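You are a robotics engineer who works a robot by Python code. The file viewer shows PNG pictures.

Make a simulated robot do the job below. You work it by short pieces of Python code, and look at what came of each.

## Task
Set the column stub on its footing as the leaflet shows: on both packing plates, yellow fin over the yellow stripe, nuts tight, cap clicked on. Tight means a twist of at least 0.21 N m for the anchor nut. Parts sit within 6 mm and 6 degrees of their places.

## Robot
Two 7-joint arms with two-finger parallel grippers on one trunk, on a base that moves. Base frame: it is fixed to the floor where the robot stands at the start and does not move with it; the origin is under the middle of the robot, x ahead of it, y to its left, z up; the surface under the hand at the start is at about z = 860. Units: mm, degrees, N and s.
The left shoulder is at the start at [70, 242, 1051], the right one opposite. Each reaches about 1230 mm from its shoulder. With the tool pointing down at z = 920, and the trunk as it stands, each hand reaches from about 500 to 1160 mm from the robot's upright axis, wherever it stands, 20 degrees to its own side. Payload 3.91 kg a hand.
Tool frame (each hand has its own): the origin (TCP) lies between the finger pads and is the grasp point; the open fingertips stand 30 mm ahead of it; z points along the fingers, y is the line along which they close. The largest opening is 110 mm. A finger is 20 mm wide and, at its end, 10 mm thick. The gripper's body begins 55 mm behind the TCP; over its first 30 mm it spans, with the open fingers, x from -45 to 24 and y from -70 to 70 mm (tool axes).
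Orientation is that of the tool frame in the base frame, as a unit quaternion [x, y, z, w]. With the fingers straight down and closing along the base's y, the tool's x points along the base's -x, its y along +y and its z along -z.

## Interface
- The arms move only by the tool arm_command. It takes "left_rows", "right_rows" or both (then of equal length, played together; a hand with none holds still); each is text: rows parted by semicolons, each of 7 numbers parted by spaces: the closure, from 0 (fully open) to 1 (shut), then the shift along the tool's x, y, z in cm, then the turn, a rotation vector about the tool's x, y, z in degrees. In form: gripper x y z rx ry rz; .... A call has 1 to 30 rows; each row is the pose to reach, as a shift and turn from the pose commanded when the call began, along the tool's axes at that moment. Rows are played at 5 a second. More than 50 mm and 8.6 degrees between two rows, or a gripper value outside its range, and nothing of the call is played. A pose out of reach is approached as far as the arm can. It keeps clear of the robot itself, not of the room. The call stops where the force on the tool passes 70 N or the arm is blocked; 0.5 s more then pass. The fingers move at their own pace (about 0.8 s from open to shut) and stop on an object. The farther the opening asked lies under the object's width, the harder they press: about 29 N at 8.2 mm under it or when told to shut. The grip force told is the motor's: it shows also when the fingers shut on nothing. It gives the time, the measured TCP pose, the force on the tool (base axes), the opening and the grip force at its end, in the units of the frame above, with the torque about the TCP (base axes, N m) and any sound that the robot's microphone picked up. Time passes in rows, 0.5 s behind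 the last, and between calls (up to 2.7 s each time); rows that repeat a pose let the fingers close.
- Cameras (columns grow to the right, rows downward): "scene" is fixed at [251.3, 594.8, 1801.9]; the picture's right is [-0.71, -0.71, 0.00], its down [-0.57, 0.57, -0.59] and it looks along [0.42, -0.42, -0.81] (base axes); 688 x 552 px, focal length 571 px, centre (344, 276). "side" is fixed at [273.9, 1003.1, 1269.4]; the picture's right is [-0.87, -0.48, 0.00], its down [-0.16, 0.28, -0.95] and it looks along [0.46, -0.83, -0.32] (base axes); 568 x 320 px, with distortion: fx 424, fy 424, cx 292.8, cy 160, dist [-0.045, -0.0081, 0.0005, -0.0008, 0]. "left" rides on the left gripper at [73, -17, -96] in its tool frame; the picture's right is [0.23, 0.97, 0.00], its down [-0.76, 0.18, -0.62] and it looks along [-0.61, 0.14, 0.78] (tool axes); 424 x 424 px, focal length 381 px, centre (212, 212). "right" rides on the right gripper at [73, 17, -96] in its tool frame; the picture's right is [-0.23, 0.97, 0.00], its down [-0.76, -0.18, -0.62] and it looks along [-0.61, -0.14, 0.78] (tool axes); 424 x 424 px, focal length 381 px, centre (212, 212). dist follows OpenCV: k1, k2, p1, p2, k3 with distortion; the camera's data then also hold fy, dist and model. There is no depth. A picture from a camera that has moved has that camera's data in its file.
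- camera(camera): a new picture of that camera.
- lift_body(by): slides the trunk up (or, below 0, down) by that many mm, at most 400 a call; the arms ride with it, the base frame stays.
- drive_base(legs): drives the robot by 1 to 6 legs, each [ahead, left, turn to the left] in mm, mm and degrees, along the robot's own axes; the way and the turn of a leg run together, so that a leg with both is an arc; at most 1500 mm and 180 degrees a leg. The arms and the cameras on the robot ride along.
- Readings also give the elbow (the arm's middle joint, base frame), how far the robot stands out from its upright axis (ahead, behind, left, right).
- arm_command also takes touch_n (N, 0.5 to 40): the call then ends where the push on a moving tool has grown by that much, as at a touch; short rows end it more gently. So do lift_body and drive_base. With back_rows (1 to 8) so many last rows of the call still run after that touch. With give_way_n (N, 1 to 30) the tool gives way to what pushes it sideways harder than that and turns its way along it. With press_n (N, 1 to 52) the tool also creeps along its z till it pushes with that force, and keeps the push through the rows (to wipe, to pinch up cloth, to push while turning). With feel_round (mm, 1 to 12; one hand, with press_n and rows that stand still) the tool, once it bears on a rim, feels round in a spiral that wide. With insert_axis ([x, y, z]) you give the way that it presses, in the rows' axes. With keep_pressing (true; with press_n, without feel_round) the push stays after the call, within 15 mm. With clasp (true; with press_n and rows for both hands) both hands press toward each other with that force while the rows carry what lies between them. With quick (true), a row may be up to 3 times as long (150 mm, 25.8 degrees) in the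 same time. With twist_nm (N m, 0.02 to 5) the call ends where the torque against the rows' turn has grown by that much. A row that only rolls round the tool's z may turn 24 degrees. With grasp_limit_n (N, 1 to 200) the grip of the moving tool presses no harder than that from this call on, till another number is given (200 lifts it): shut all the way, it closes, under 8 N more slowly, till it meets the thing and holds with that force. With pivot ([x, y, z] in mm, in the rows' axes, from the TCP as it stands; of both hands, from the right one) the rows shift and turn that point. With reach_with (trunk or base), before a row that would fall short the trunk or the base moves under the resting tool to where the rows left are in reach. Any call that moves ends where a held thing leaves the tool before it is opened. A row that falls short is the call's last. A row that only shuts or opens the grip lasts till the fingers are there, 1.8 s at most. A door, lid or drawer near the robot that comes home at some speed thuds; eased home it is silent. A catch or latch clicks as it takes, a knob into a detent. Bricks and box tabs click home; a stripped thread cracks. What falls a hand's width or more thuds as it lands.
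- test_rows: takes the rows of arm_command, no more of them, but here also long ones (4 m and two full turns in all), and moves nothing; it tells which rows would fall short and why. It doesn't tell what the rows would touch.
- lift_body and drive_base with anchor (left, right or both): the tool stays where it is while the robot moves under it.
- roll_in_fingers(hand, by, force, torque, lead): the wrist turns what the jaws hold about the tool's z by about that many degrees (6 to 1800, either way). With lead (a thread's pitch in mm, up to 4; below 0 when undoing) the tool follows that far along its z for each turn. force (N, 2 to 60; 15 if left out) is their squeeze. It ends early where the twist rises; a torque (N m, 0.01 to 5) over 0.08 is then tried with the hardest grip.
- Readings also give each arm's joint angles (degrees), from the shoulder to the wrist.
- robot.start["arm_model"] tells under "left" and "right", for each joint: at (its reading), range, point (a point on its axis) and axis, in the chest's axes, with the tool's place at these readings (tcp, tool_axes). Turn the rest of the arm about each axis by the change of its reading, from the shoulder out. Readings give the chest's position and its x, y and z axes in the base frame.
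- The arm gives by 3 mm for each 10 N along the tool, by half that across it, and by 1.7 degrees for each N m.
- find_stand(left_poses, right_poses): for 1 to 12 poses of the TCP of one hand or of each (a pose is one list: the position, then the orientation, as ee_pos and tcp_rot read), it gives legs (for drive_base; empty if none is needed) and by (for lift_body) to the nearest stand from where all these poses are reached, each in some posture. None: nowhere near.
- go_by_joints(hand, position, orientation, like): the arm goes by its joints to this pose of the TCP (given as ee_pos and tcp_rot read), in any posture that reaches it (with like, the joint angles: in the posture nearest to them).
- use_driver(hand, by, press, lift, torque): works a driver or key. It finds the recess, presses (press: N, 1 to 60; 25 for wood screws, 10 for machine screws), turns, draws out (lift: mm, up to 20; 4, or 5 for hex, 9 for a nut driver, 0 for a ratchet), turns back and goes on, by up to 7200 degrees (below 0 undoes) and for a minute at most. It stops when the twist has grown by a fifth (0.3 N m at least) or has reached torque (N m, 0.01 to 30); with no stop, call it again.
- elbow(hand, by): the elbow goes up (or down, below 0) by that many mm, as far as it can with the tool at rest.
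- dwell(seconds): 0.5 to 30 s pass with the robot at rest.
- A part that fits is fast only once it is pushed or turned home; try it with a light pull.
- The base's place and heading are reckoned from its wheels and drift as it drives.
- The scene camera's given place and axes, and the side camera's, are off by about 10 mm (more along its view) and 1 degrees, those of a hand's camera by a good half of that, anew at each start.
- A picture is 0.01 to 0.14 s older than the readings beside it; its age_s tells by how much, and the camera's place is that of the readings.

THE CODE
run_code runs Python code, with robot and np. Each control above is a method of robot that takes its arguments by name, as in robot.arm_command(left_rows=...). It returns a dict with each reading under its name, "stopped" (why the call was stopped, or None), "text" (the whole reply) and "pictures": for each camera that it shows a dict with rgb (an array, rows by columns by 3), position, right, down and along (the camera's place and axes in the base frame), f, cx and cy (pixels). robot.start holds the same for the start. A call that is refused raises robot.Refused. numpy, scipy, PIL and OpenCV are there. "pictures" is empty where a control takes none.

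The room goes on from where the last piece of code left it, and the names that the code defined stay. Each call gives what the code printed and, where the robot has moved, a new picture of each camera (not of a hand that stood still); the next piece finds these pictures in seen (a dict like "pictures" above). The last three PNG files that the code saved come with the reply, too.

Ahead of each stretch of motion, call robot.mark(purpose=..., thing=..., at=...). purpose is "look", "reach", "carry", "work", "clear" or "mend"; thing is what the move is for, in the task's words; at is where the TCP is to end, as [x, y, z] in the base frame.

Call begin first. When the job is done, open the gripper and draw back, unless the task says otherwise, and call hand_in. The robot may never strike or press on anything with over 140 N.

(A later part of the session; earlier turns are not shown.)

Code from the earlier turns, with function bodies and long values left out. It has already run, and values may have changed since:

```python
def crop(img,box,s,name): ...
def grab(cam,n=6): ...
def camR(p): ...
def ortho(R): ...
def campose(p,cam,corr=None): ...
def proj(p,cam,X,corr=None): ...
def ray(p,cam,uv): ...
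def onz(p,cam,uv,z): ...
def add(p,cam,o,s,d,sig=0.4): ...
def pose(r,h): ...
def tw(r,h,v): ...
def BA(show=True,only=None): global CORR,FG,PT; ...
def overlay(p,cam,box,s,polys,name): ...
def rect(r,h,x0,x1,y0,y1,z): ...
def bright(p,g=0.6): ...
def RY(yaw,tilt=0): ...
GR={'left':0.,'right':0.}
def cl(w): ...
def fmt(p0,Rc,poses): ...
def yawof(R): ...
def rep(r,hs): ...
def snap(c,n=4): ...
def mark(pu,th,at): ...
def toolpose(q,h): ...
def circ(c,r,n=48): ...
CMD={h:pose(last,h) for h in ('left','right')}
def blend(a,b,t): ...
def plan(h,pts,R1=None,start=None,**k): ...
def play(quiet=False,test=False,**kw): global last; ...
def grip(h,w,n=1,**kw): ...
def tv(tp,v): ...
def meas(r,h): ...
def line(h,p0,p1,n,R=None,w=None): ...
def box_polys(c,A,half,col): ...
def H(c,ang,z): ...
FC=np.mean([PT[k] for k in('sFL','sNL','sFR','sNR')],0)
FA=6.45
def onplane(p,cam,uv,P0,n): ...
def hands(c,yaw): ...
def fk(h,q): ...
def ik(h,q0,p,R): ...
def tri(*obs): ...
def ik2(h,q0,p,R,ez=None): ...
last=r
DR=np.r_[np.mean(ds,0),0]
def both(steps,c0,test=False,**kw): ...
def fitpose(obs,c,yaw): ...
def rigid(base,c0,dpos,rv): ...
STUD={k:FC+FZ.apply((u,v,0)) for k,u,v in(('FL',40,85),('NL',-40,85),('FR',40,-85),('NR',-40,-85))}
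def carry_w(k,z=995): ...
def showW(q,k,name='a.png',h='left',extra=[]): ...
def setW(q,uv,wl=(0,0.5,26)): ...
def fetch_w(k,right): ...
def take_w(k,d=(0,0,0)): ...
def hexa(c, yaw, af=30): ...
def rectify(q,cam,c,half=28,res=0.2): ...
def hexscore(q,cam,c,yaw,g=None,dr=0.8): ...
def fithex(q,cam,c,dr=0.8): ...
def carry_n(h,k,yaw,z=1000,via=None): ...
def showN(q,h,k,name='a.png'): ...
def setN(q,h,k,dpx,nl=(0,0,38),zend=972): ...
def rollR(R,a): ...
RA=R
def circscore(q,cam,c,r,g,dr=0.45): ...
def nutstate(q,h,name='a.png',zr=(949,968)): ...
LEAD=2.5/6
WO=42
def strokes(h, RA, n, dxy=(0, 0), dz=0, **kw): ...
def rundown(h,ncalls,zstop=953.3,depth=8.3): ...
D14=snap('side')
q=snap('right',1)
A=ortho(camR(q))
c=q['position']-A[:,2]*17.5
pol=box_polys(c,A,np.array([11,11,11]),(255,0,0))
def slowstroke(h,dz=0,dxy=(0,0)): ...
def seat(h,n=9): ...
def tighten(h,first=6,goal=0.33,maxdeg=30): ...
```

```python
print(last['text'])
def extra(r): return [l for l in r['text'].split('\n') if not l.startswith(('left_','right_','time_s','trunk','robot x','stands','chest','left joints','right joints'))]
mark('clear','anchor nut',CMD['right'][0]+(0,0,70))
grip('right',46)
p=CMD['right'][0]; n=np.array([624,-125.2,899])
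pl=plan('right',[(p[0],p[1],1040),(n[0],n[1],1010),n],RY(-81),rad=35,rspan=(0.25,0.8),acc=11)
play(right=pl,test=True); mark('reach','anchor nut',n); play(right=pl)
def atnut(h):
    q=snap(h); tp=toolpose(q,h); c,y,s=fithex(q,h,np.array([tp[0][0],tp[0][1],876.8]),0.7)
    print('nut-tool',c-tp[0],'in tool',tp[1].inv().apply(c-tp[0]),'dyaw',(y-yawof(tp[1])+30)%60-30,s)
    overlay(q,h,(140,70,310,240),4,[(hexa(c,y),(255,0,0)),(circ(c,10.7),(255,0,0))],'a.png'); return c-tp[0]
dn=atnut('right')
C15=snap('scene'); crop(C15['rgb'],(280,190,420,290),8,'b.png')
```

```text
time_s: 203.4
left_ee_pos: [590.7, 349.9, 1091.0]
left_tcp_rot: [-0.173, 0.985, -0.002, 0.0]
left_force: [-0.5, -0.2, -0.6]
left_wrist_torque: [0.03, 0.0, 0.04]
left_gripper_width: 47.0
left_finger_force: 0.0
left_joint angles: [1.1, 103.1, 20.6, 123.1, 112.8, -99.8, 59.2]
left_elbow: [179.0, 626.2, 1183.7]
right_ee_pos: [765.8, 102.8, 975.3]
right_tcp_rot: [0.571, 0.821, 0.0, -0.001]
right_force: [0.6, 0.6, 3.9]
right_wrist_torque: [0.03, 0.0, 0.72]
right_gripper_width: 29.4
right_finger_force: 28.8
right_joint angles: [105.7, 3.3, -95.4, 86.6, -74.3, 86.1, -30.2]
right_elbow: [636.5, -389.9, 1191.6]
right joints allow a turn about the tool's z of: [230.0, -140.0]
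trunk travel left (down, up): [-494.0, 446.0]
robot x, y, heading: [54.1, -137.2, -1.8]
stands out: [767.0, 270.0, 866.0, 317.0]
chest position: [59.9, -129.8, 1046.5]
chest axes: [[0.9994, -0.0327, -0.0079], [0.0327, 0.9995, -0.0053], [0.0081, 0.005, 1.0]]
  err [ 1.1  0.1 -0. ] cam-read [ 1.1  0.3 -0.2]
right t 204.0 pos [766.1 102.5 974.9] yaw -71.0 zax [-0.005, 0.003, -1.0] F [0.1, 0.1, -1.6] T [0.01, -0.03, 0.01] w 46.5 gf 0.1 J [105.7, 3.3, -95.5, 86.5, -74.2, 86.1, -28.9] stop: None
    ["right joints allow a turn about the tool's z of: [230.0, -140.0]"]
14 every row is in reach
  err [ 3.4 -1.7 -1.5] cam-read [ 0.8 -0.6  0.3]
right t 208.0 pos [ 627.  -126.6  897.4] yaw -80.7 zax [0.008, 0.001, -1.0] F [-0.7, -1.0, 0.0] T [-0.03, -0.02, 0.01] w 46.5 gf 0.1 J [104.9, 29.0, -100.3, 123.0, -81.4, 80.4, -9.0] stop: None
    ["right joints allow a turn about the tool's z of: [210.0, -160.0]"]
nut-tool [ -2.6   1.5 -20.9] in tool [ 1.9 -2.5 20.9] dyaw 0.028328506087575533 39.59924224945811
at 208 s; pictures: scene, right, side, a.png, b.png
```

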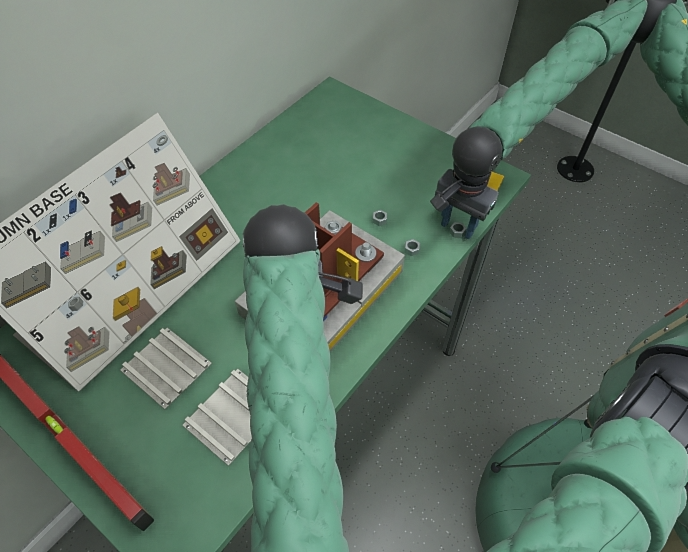

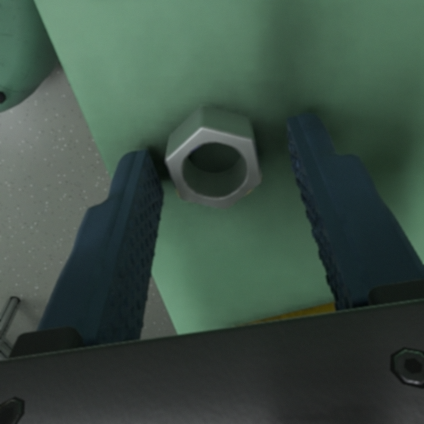

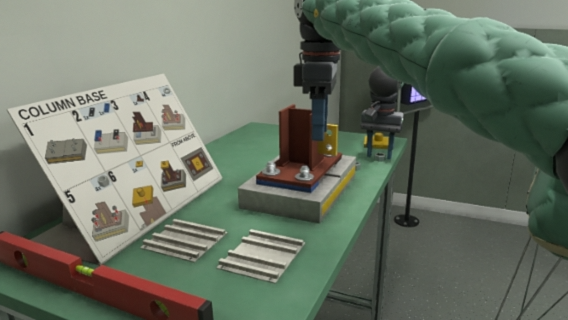

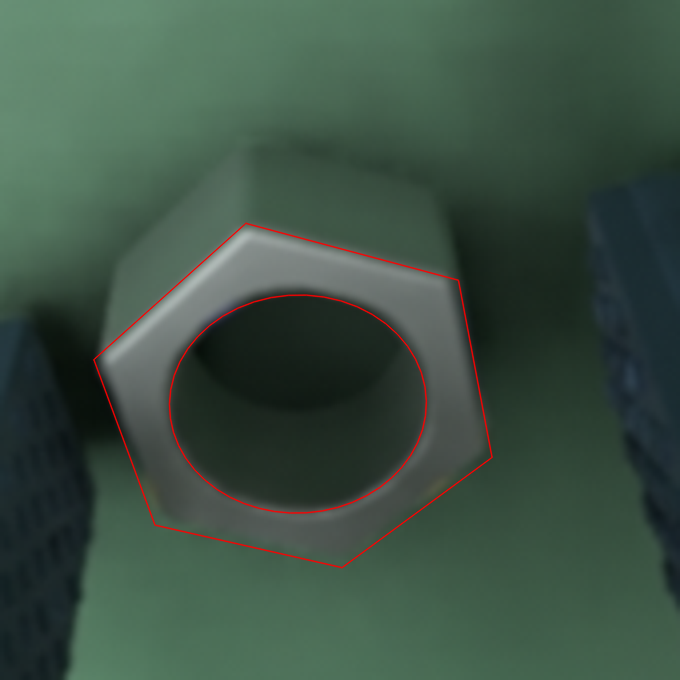

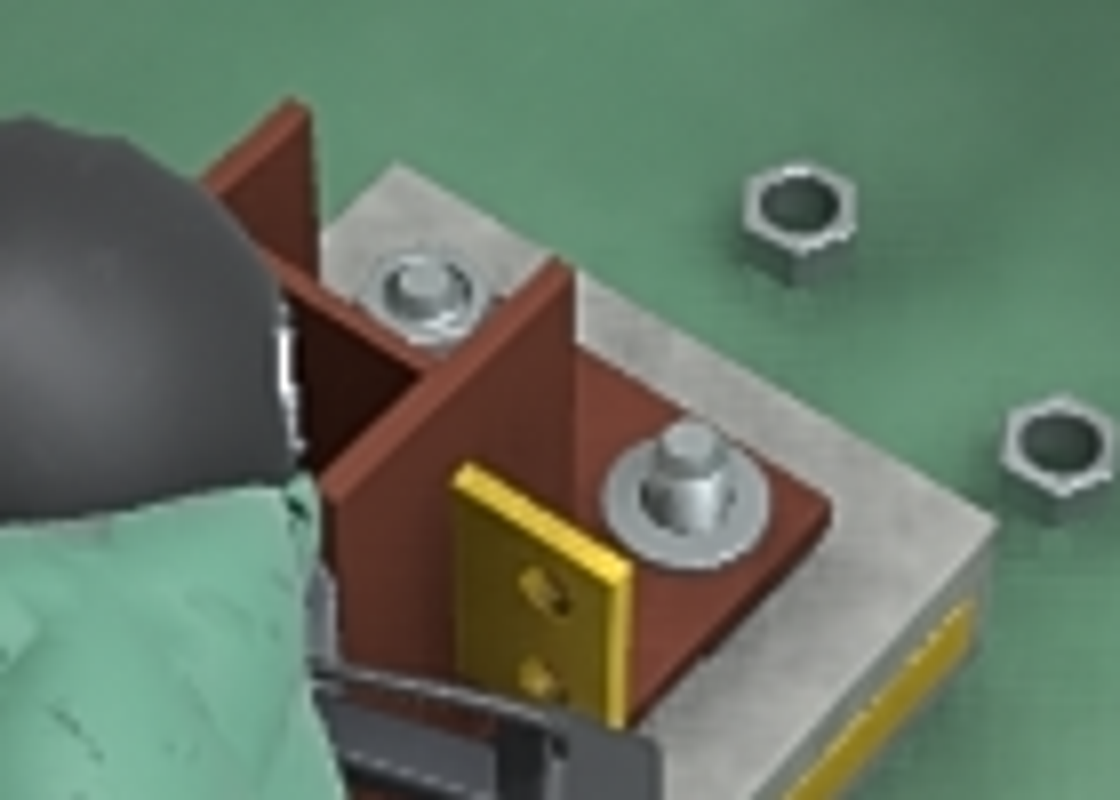

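```python
def take_n(h,dn):
    CMD[h]=blend(CMD[h],meas(last,h),0.7)
    p=CMD[h][0]+(dn[0],dn[1],0.5*(dn[2]+22)); R=RY(yawof(CMD[h][1]))
    play(**{h:[(cl(40),p,R),(1,p,R)]}); assert 28<last[h+'_gripper_width']<30.5
take_n('right',dn)
DS=np.array([-0.3,2.6,0])
carry_n('right','NR',-54)
R17=snap('right'); showN(R17,'right','NR')
```

```text
err [ 0.7 -0.4 -0.2] cam-read [ 1.4  0.8 -0.5]
right t 209.2 pos [ 624.  -125.8  898.5] yaw -80.6 zax [-0.001, -0.002, -1.0] F [-1.3, -0.2, 0.0] T [0.0, -0.02, 0.01] w 29.3 gf 28.7 J [104.9, 28.8, -100.1, 123.1, -80.9, 80.5, -8.8] stop: None
    ["right joints allow a turn about the tool's z of: [210.0, -160.0]"]
12 every row is in reach
  err [1.5 0.  0.6] cam-read [ 1.   0.2 -0.9]
right t 212.2 pos [ 688.3   93.  1001. ] yaw -54.3 zax [0.001, 0.002, -1.0] F [0.1, -0.3, -1.1] T [-0.01, 0.01, -0.02] w 29.3 gf 28.9 J [107.3, 5.6, -92.3, 96.8, -73.4, 87.1, -37.1] stop: None
    ["right joints allow a turn about the tool's z of: [240.0, -130.0]"]
nut in tool [-0.3 -0.3 22.5] dyaw -0.2 24 stud in tool [ 1.1 -1.8 42. ]
at 212 s; pictures: scene, right, side, a.png
```

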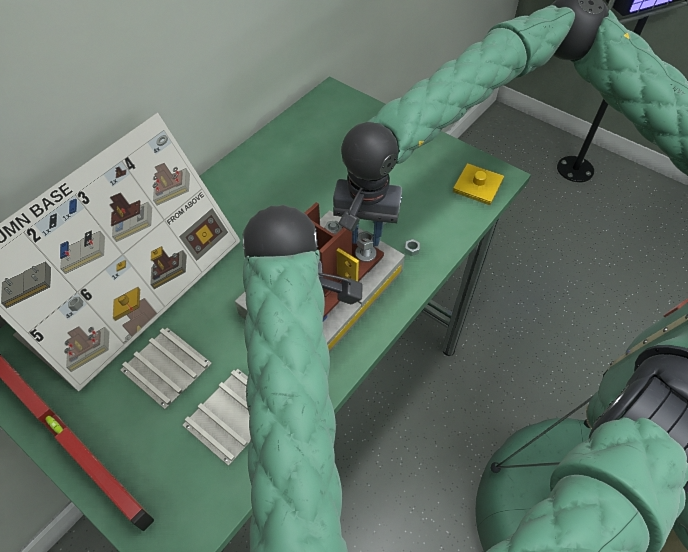

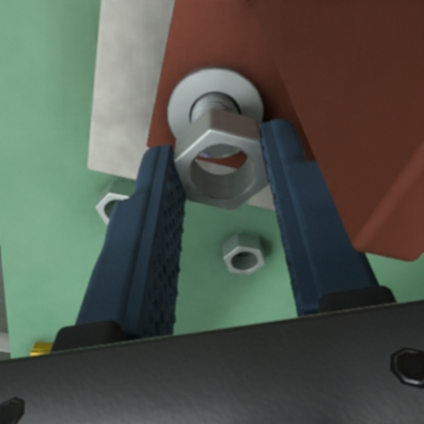

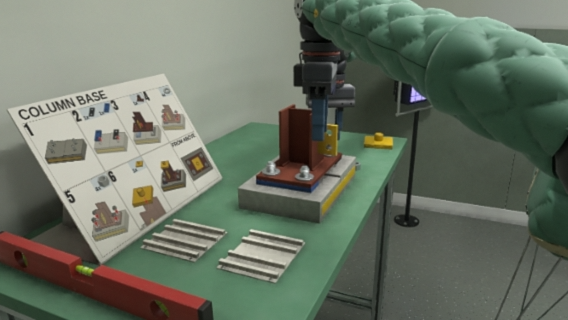

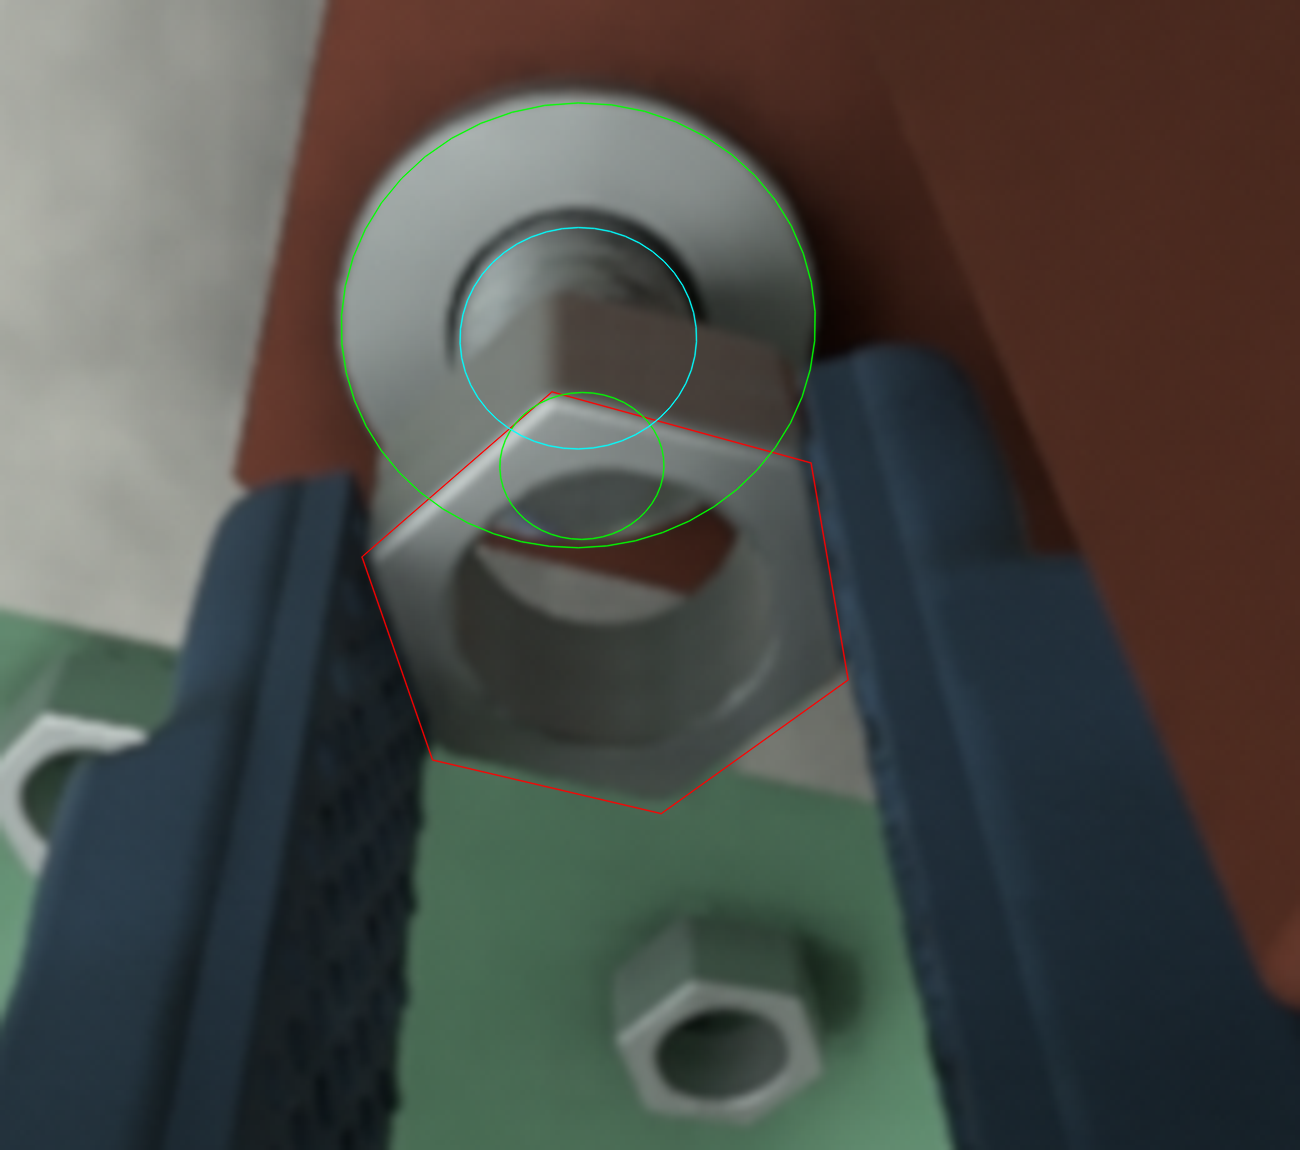

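```python
def start_n(h):
    global RA
    p,RA=CMD[h]; p=p.copy(); z0=nutstate(snap(h,2),h,'b.png')[1]
    mark('work','anchor nut',(p[0],p[1],975))
    r=play(**{h:[(1,p,rollR(RA,a)) for a in (0,8,22,38,52,60)]},press_n=5,twist_nm=0.25)
    if r['stopped']: return False
    CMD[h]=(p-(0,0,0.4),rollR(RA,60)); F=np.array(r[h+'_force']); p=CMD[h][0].copy(); d=np.clip(F[:2]*0.09,-0.8,0.8)
    r=strokes(h,RA,3,dxy=d,dz=1.0,press_n=4,twist_nm=0.25)
    if r['stopped']: return False
    CMD[h]=(0.5*(CMD[h][0]+(p[0]+d[0],p[1]+d[1],CMD[h][0][2])),rollR(RA,60))
    nutstate(snap(h),h); return True
r=setN(R17,'right','NR',(-1,-4),(0.2,-0.1,38),zend=981)
if 985<r['right_ee_pos'][2]<991: ok=start_n('right')
```

```text
stud [687.1  93.4 936.2] d [-2.1  0.1  0. ]
  err [0.7 0.5 6.8] cam-read [ 0.3 -0.8  0.8]
right t 214.6 pos [686.1  94.1 987.4] yaw -54.3 zax [-0.001, 0.003, -1.0] F [1.2, 1.9, -1.5] T [-0.01, -0.02, 0.02] w 29.3 gf 28.6 J [106.7, 5.6, -92.8, 97.5, -74.2, 86.4, -36.6] stop: stopped in row 9 (right hand): the force on the tool changed by as much as was asked; the commanded pose now lies on the row's line, as far along as the tool got
    ["right joints allow a turn about the tool's z of: [240.0, -130.0]", "stopped in row 9 (right hand): the force on the tool changed by as much as was asked; the commanded pose now lies on the row's line, as far along as the tool got"]
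   stud-tool [-0.1 -0.1] tool z 988.2 nut top 965.3 depth 7.1 dyaw -1
  err [ 2.3  0.4 -1. ] cam-read [-0.3 -0.7  0. ]
right t 216.2 pos [688.   93.9 986.8] yaw -113.9 zax [0.002, 0.001, -1.0] F [6.2, 1.6, 3.2] T [-0.03, -0.06, 0.05] w 29.3 gf 28.8 J [110.7, 5.2, -97.1, 97.4, -70.7, 82.2, 21.7] stop: None
    ["right joints allow a turn about the tool's z of: [180.0, -190.0]"]
  err [ 1.6  0.2 -3. ] cam-read [ 1.7 -0.  -0.5]
right t 225.4 pos [686.8  93.5 984.4] yaw -113.9 zax [0.001, 0.003, -1.0] F [2.8, -1.5, 3.4] T [0.01, -0.02, 0.03] w 29.3 gf 29.0 J [106.5, 5.5, -93.0, 97.3, -74.3, 86.2, 22.9] stop: None
    ["right joints allow a turn about the tool's z of: [180.0, -190.0]"]
   stud-tool [0.3 0.7] tool z 983.9 nut top 964.1 depth 10.2 dyaw 0
at 225 s; pictures: scene, right, side, b.png, a.png
```

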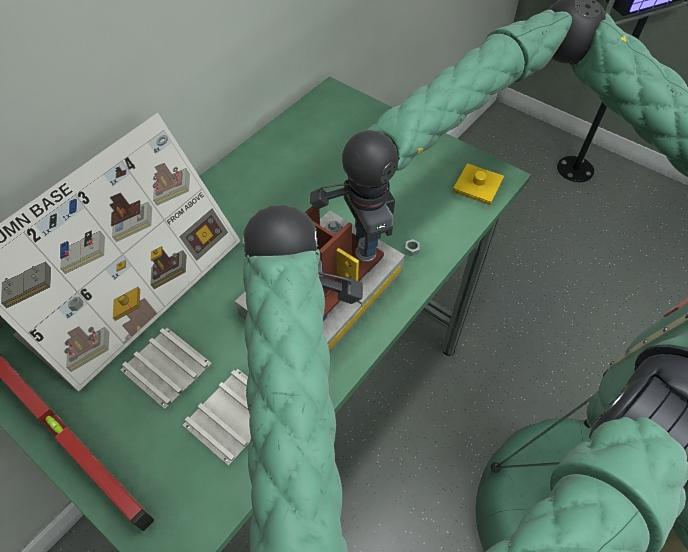

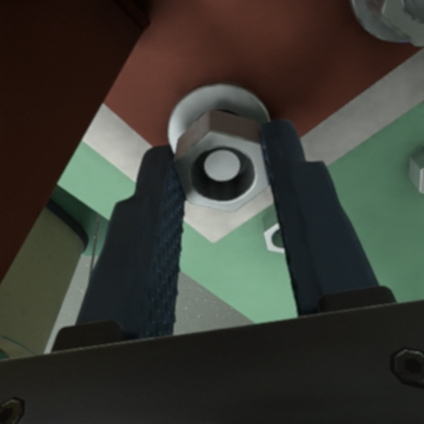

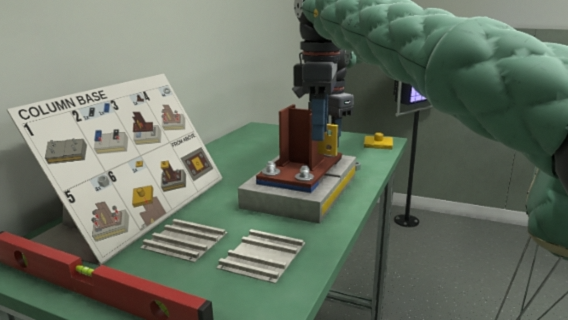

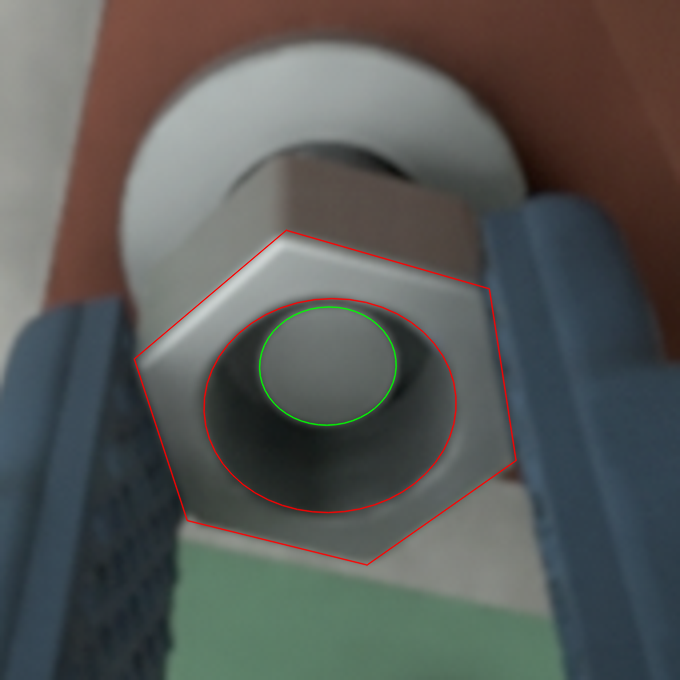

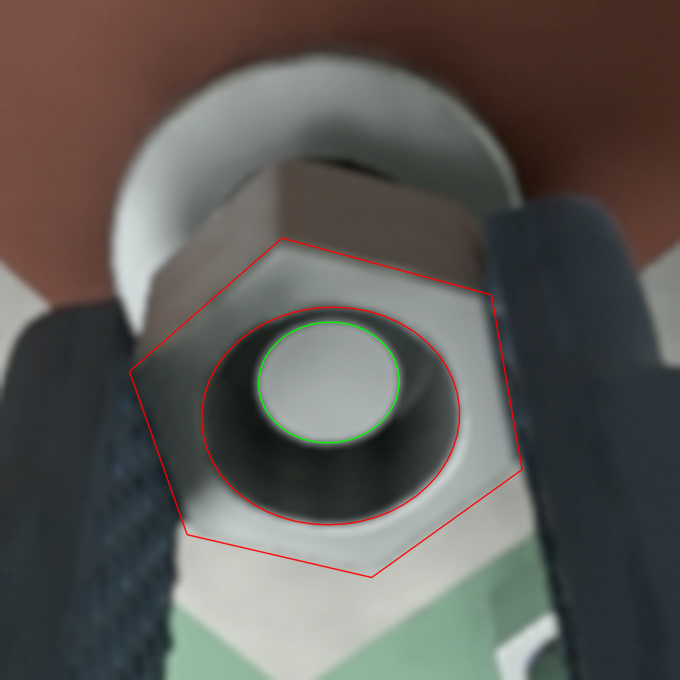

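```python
def rundown(h,ncalls,zstop=954.7,depth=8.5):
    zp=None
    for i in range(ncalls):
        q=snap(h,2); d,z,dy=nutstate(q,h); tz=meas(last,h)[0][2]; F=np.array(last[h+'_force'])
        if z<zstop: break
        if np.linalg.norm(F)>14 or (zp and not 0.6<zp-z<1.9): print('check!'); return False
        zp=z
        dz=np.clip(0.4*((z+30-depth)-tz),-1,1.2); dxy=np.clip(F[:2]*0.05,-0.5,0.5)
        r=strokes(h,None,3,dxy=dxy,dz=dz,twist_nm=0.25,quiet=True)
        print('t',r['time_s'],'pos',r[h+'_ee_pos'],'F',r[h+'_force'],'T',r[h+'_wrist_torque'],'w',r[h+'_gripper_width'],'yaw %.1f'%yawof(pose(r,h)[1]),extra(r))
        if r['stopped']: return False
    nutstate(snap(h),h); return True
if rundown('right',8): seat('right',5)
```

```text
stud-tool [0.3 0.7] tool z 983.9 nut top 964.1 depth 10.2 dyaw 0
t 233.6 pos [687.4, 93.6, 982.8] F [5.1, 4.5, -0.3] T [0.03, -0.05, 0.03] w 29.3 yaw -113.9 []
   stud-tool [-0.5 -0.6] tool z 983.2 nut top 963.1 depth 9.9 dyaw 1
t 242.8 pos [688.1, 92.8, 980.8] F [2.9, -0.3, 0.0] T [0.05, -0.06, 0.05] w 29.3 yaw -114.2 []
   stud-tool [-0.4 -0.3] tool z 982.1 nut top 961.7 depth 9.6 dyaw 1
t 250.5 pos [686.2, 93.4, 980.7] F [5.7, 1.0, 0.2] T [0.01, -0.01, 0.0] w 29.3 yaw -114.5 []
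   stud-tool [-0.2 -0.1] tool z 980.4 nut top 960.5 depth 10.1 dyaw -2
t 259.9 pos [686.6, 93.2, 981.1] F [-2.0, -5.0, 0.9] T [0.02, 0.01, 0.04] w 29.6 yaw -113.9 []
   stud-tool [0.4 1.3] tool z 980.1 nut top 959.2 depth 9.1 dyaw 1
t 268.0 pos [687.1, 91.8, 978.8] F [2.0, -2.4, 2.7] T [0.04, -0.07, 0.02] w 29.5 yaw -114.5 []
   stud-tool [0.1 0.3] tool z 979.6 nut top 957.9 depth 8.3 dyaw 3
t 276.4 pos [686.9, 93.4, 977.5] F [2.5, 0.5, 2.6] T [0.23, 0.1, 0.02] w 29.5 yaw -114.2 []
   stud-tool [-0.2  0.2] tool z 978.3 nut top 956.6 depth 8.3 dyaw 4
t 284.4 pos [686.3, 93.5, 978.0] F [0.0, -1.2, -0.1] T [-0.02, -0.01, 0.08] w 29.6 yaw -114.2 []
   stud-tool [0.4 0.9] tool z 975.7 nut top 955.4 depth 9.7 dyaw 4
t 292.2 pos [686.6, 93.8, 976.2] F [-1.4, -3.1, 2.3] T [0.15, 0.13, 0.03] w 29.5 yaw -114.2 []
   stud-tool [0.1 0.8] tool z 975.3 nut top 954.2 depth 8.9 dyaw 4
t 295.7 pos [686.5, 93.5, 974.0] F [1.9, 1.6, 0.5] T [-0.01, -0.04, 0.02] w 29.5 yaw -114.1
   stud-tool [0.5 1.2] tool z 973.9 nut top 953.8 depth 9.9 dyaw 4
t 299.1 pos [686.7, 94.0, 974.5] F [2.0, 1.6, 3.0] T [0.01, -0.04, -0.04] w 29.5 yaw -114.1
   stud-tool [0.4 0.7] tool z 974.4 nut top 953.5 depth 9.1 dyaw -2
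right t 301.9 pos [686.1  93.4 974.1] yaw -63.6 zax [-0.008, -0.005, -1.0] F [-3.7, -0.5, 1.2] T [-0.18, -0.06, -0.16] w 29.6 gf 29.5 J [100.5, 5.5, -87.8, 97.4, -79.3, 91.8, -26.0] stop: stopped in row 8 (right hand): the torque grew by the amount asked; the commanded pose is now the measured one
    ["right joints allow a turn about the tool's z of: [230.0, -140.0]", 'stopped in row 8 (right hand): the torque grew by the amount asked; the commanded pose is now the measured one']
t 301.9 pos [686.1, 93.4, 974.1] F [-3.7, -0.5, 1.2] T [-0.18, -0.06, -0.16] w 29.6 yaw -63.6
   stud-tool [-0.6  0.7] tool z 974.9 nut top 953.1 depth 8.2 dyaw -1
at 302 s; pictures: scene, right, side, a.png
```

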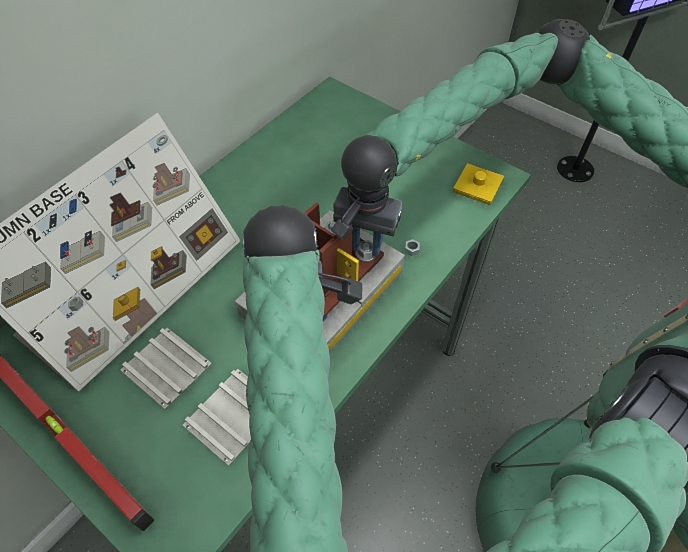

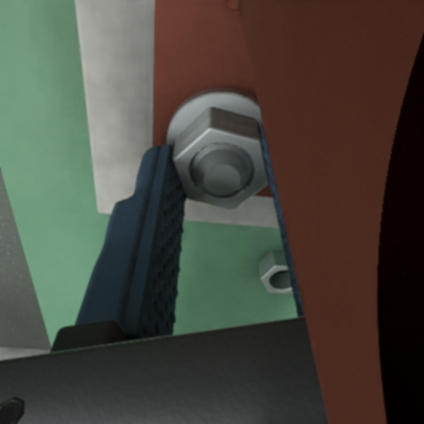

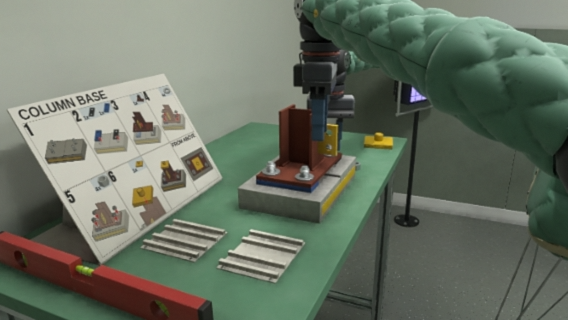

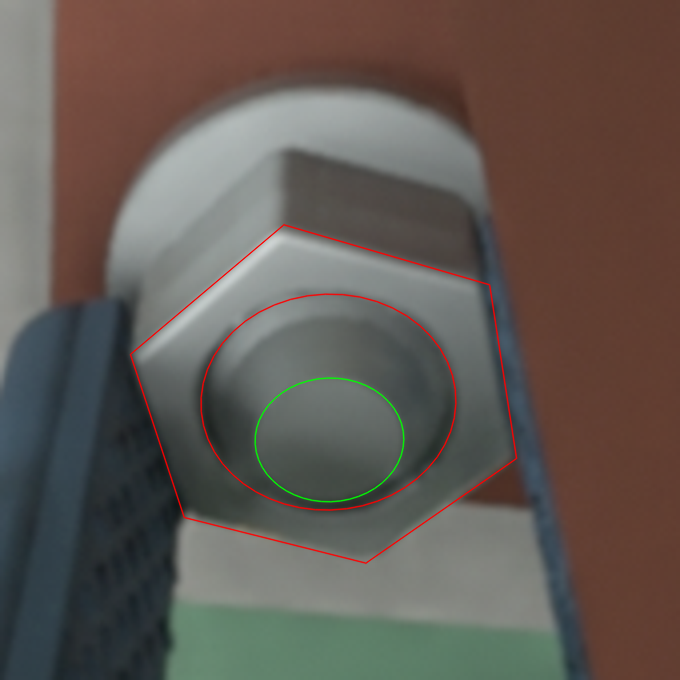

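```python
def tighten(h,first=3,goal=0.35,maxdeg=24):
    tot=0; a=first
    while tot+a<=maxdeg:
        p,R=CMD[h]; n=max(1,int(np.ceil(a/2)))
        r=play(quiet=True,**{h:[(1,p,rollR(R,a*(i+1)/n)) for i in range(n)]}); CMD[h]=(p,rollR(R,a)); tot+=a
        T=r[h+'_wrist_torque']; print(tot,'T',T,'F',r[h+'_force'],'w',r[h+'_gripper_width'],'yaw %.1f'%yawof(pose(r,h)[1]),extra(r))
        if T[2]>=goal or r['stopped'] or r[h+'_gripper_width']>32.5: break
        a=1.5 if T[2]>0.15 else 3
    return r
r=tighten('right',3)
```

```text
3 T [0.08, 0.07, 0.37] F [-1.9, -2.8, 1.7] w 29.5 yaw -65.8 []
at 303 s; pictures: scene, side
```

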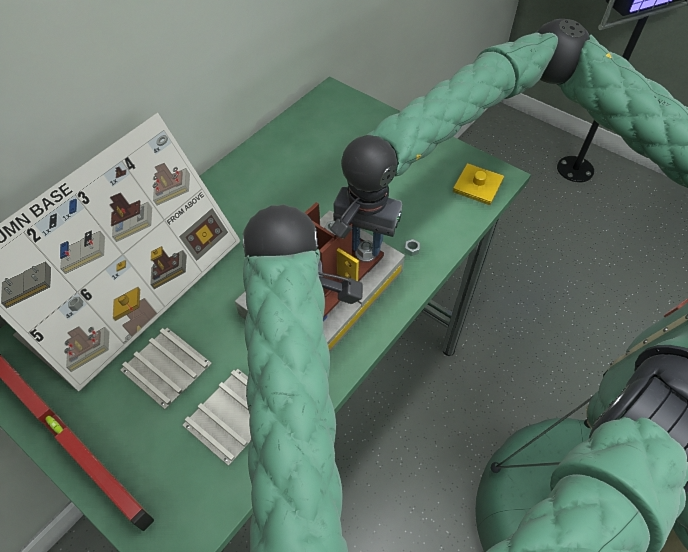

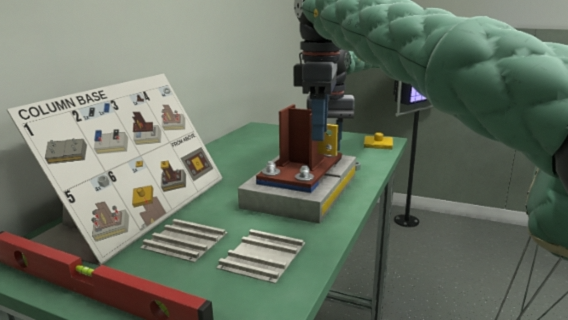

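```python
Hp=H(FC,FA+90,1063); Hd=np.concatenate([Hp+(np.roll(Hp,-1,0)-Hp)*t for t in np.linspace(0,1,12)])
def armclear(h,q):
    pts=fk(h,q)[2]; a,b=pts[4],pts[5]; t=np.clip((Hd-a)@(b-a)/((b-a)@(b-a)),0,1); d=np.linalg.norm(a+t[:,None]*(b-a)-Hd,axis=1); i=d.argmin()
    return round(d[i]),round((1-t[i])*np.linalg.norm(b-a))
print('washer FR',armclear('left',[-48.6,132.5,49.8,113.4,111.8,-73.2,-63.1]))
for n,yaw in (((765.3,-35.8,899),10.7),((662.4,-22.6,899),9)):
    q=np.array(last['left_joint angles']); n=np.array(n)
    pl=plan('left',[(640,179,1130),(n[0],n[1],1090),n],RY(yaw),acc=11)
    for g,p,R in pl: q,e=ik('left',q,p,R)
    print(q,e,fk('left',q)[2][3],armclear('left',q)); play(left=pl,test=True)
q=np.array(last['left_joint angles']); pts=fk('left',q)[2]; a,b=pts[4],pts[5]; C16=snap('scene')
u=(a-b)/np.linalg.norm(a-b); pol=[]
for s in (0,100,200,300):
    X=b+u*s; v=np.cross(u,X-C16['position']); v/=np.linalg.norm(v); pol.append(([X-50*v,X+50*v],(255,0,0)))
overlay(C16,'scene',(200,180,400,500),3,pol,'a.png')
```

```text
washer FR (105, 5)
[-56.2 147.   51.5 110.9 111.8 -64.7  75.8] 0.0003437613416223419 [ 541.9  364.6 1289.7] (104, 159)
18 left hand would fall short: row 7, 8, 9, 10, 11, 12, 13, 14, 15, 16, 17, 18 (row 7: the arm would meet the other arm; short by 40.0 mm and 1.0 degrees; the last pose is in reach with the trunk moved by 150.0 mm; with reach_with the robot looks for a place from which the rows are in reach)
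[-46.2 147.   43.2 124.8 112.8 -56.6  80.5] 0.0005954871817437968 [ 495.2  369.3 1351.7] (122, 105)
17 left hand would fall short: row 7, 8, 9, 10, 11, 12, 13, 14, 15, 16, 17 (row 7: the arm would meet the other arm; short by 40.0 mm and 1.0 degrees; the last pose is in reach with the trunk moved by 150.0 mm; with reach_with the robot looks for a place from which the rows are in reach)
at 303 s; pictures: scene, side, a.png
```

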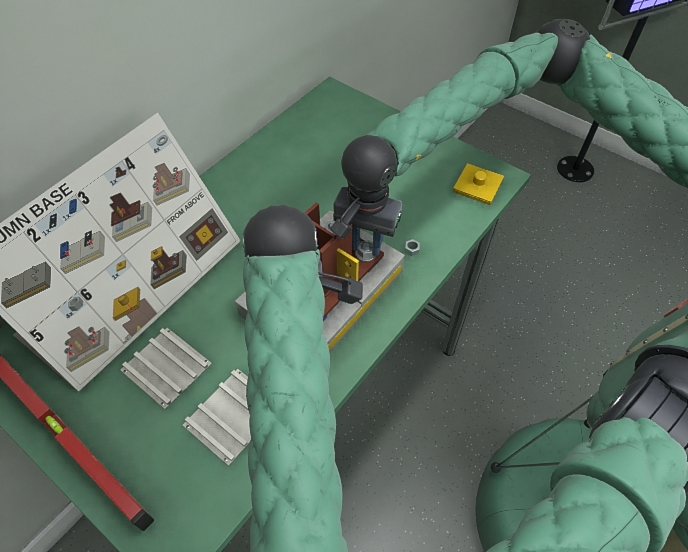

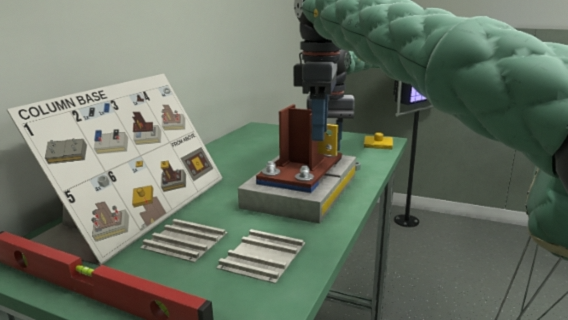

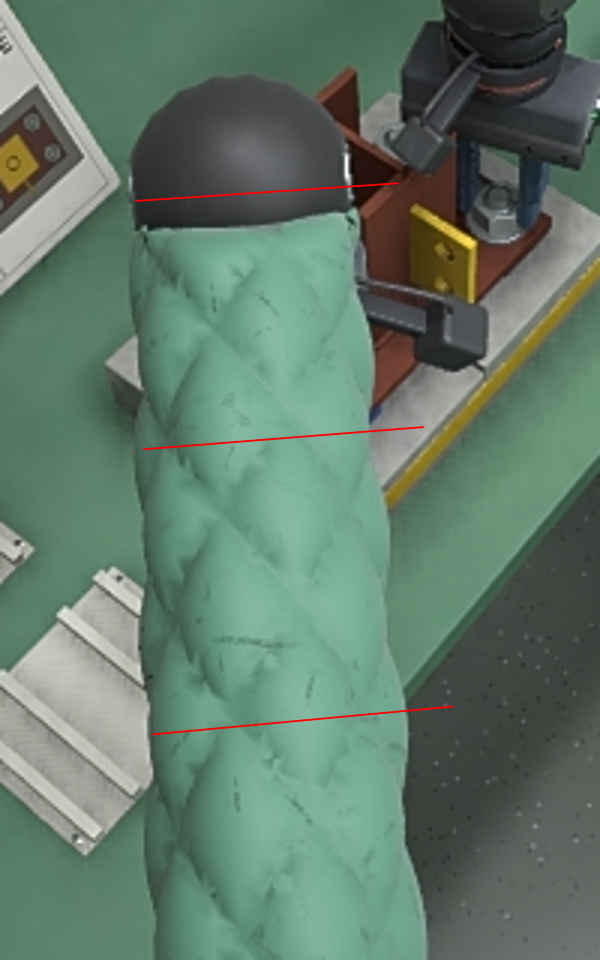

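```python
mark('clear','anchor nut',(676,-265,1010))
grip('right',46)
p=CMD['right'][0]; capc=np.array([676.9,-267.4,874.7])+DR
plR=plan('right',[(p[0],p[1],1050),(capc[0],capc[1],1010)],RY(-73.7),w=56,rad=35,rspan=(0.3,1),gspan=(0.3,1))
n=np.array([765.0,-35.6,899])
plL=plan('left',[(665,179,1145),(n[0],n[1],1100),(n[0],n[1],915)],RY(10.7),acc=12)
plL=[(GR['left'],*CMD['left'])]*3+plL
play(left=plL,right=plR,test=True)
```

```text
err [-0.3 -0.8 -4.3] cam-read [ 0.6 -1.5  1.2]
right t 303.4 pos [686.6  93.1 973.9] yaw -66.5 zax [-0.007, -0.0, -1.0] F [-0.3, 0.5, 0.6] T [0.0, 0.0, 0.0] w 46.4 gf 0.0 J [100.6, 5.6, -87.8, 97.5, -79.2, 91.6, -23.2] stop: None
    ["right joints allow a turn about the tool's z of: [230.0, -140.0]"]
21 every row is in reach
at 303 s; pictures: scene, right, side
```

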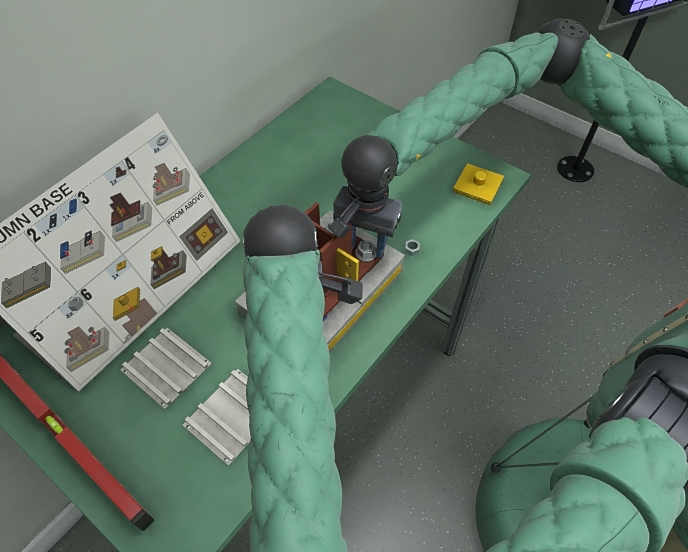

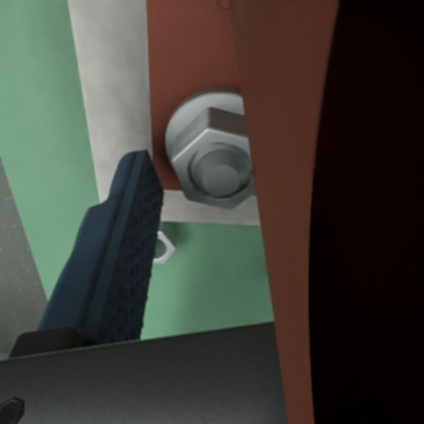

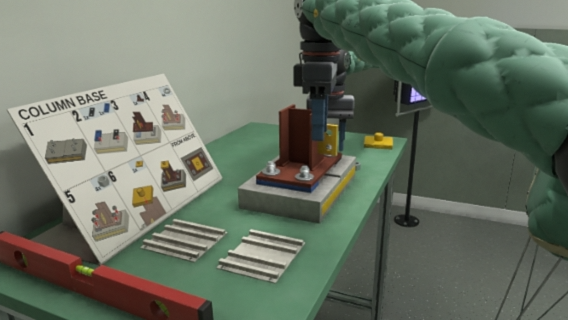

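```python
CMD['right']=(meas(last,'right')[0],CMD['right'][1]); p=CMD['right'][0]
plR=plan('right',[(p[0],p[1],1050),(capc[0],capc[1],1010)],RY(-73.7),w=56,rad=35,rspan=(0.3,1),gspan=(0.3,1))
plL=[(GR['left'],*CMD['left'])]*3+plan('left',[(665,179,1145),(n[0],n[1],1100),(n[0],n[1],900)],RY(10.7),acc=11)
mark('reach','anchor nut',n)
play(left=plL,right=plR)
dn=atnut('left'); R18=snap('right'); crop(R18['rgb'],(60,0,400,260),4,'b.png')
```

```text
err [-0.   0.2  2.1] cam-read [-0.4 -0.9  0.5]
  err [ 1.5  1.8 -0.7] cam-read [ 0.6  0.3 -0.6]
left t 308.6 pos [765.2 -34.9 901.9] yaw 10.7 zax [0.002, -0.004, -1.0] F [0.1, -0.4, -0.5] T [0.01, 0.04, 0.0] w 47.0 gf 0.0 J [-55.6, 145.9, 52.4, 112.3, 111.2, -65.2, 76.8] stop: None
right t 308.6 pos [ 676.5 -263.6 1009.6] yaw -73.6 zax [-0.004, -0.005, -1.0] F [-0.9, 0.5, 0.0] T [0.0, 0.0, -0.02] w 54.3 gf 0.1 J [101.5, 43.1, -84.6, 120.1, -76.4, 97.2, -30.1] stop: None
    ["left joints allow a turn about the tool's z of: [250.0, -90.0]", "right joints allow a turn about the tool's z of: [210.0, -140.0]"]
nut-tool [ -0.4   1.8 -25.6] in tool [-0.   1.9 25.6] dyaw -0.0827475370104338 58.226211744716274
at 309 s; pictures: scene, right, left, side, a.png, b.png
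```

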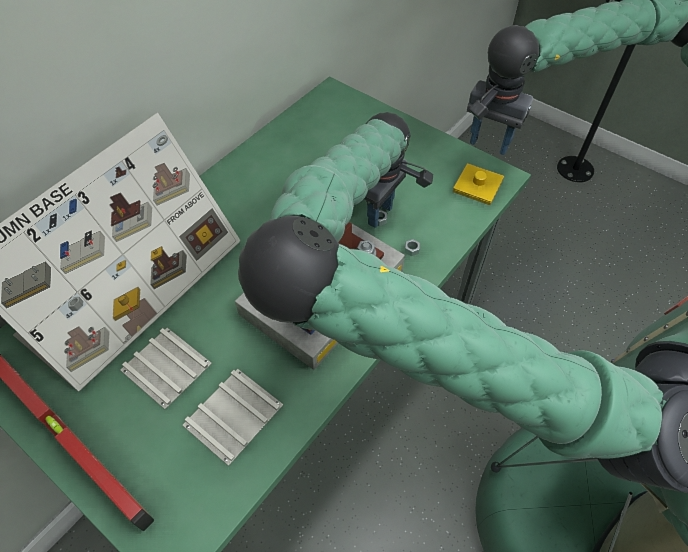

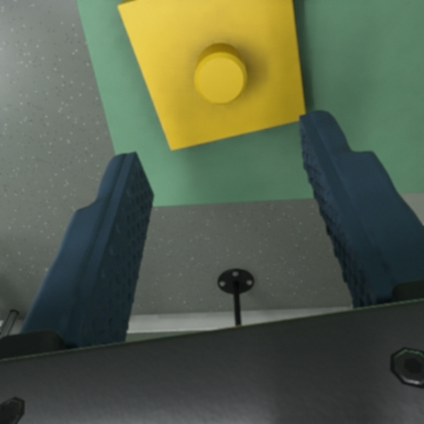

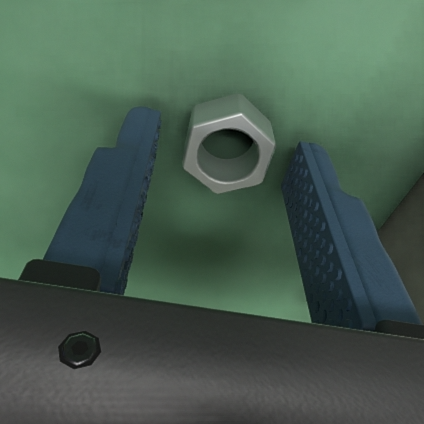

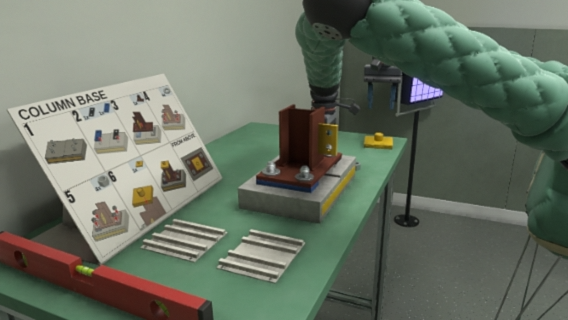

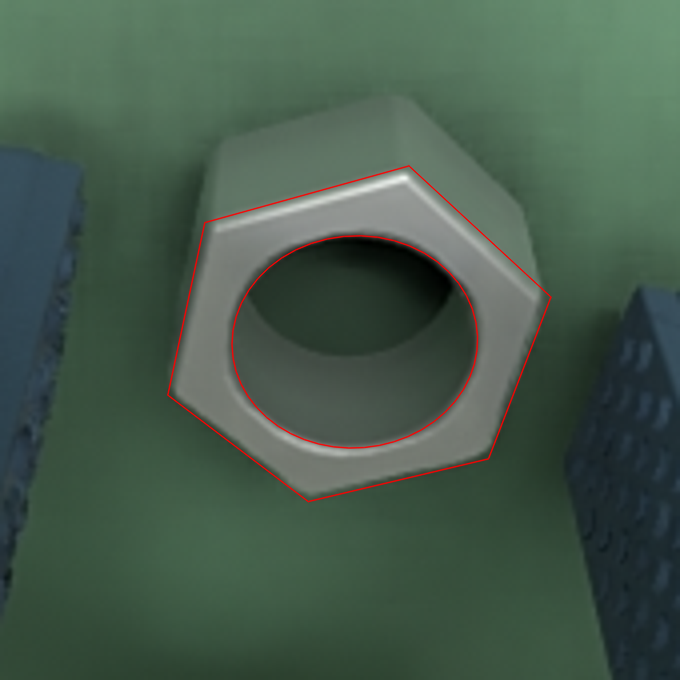

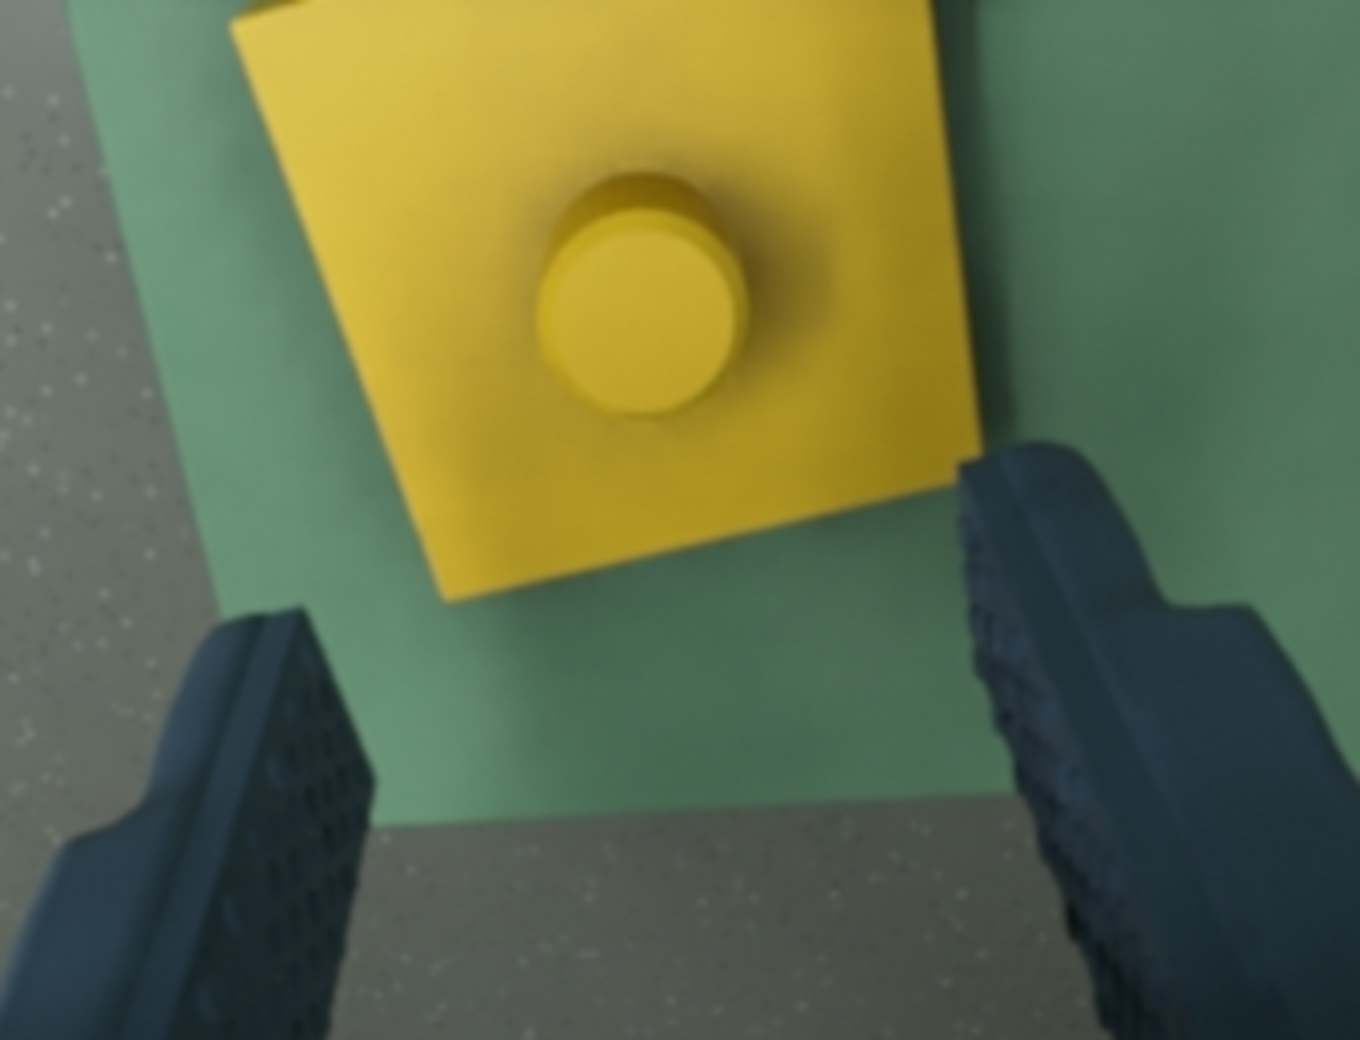

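```python
take_n('left',dn+(0,-0.6,-2.5))
DS=np.array([-2.3,2.3,0]); s=STUD['FL']+DS; p=CMD['left'][0]
carry_n('left','FL',120,via=[(p[0],p[1]+20,1130),(s[0],s[1],1140),(s[0],s[1],1000)])
L31=snap('left'); showN(L31,'left','FL')
```

```text
err [ 0.6 -0.7  1.4] cam-read [ 0.4 -0.4  0.4]
left t 309.6 pos [765.  -34.7 899.8] yaw 10.7 zax [0.002, -0.002, -1.0] F [-0.7, 0.8, 1.2] T [-0.03, 0.02, 0.02] w 29.4 gf 28.7 J [-55.6, 145.9, 52.2, 112.4, 111.0, -65.1, 76.9] stop: None
    ["left joints allow a turn about the tool's z of: [250.0, -90.0]"]
22 every row is in reach
  err [ 0.7 -0.2 -0.1] cam-read [-1.2 -1.4  0.4]
left t 315.0 pos [747.  271.2 999.7] yaw 120.0 zax [-0.003, -0.001, -1.0] F [0.1, 0.0, -1.0] T [-0.01, -0.02, -0.04] w 29.4 gf 29.1 J [-30.2, 123.4, 30.3, 111.8, 115.0, -75.7, 157.7] stop: None
    ["left joints allow a turn about the tool's z of: [330.0, -30.0]"]
nut in tool [-0.4  1.4 22.5] dyaw 1.7 26 stud in tool [-0.8 -0.4 41.9]
at 315 s; pictures: scene, left, side, a.png
```

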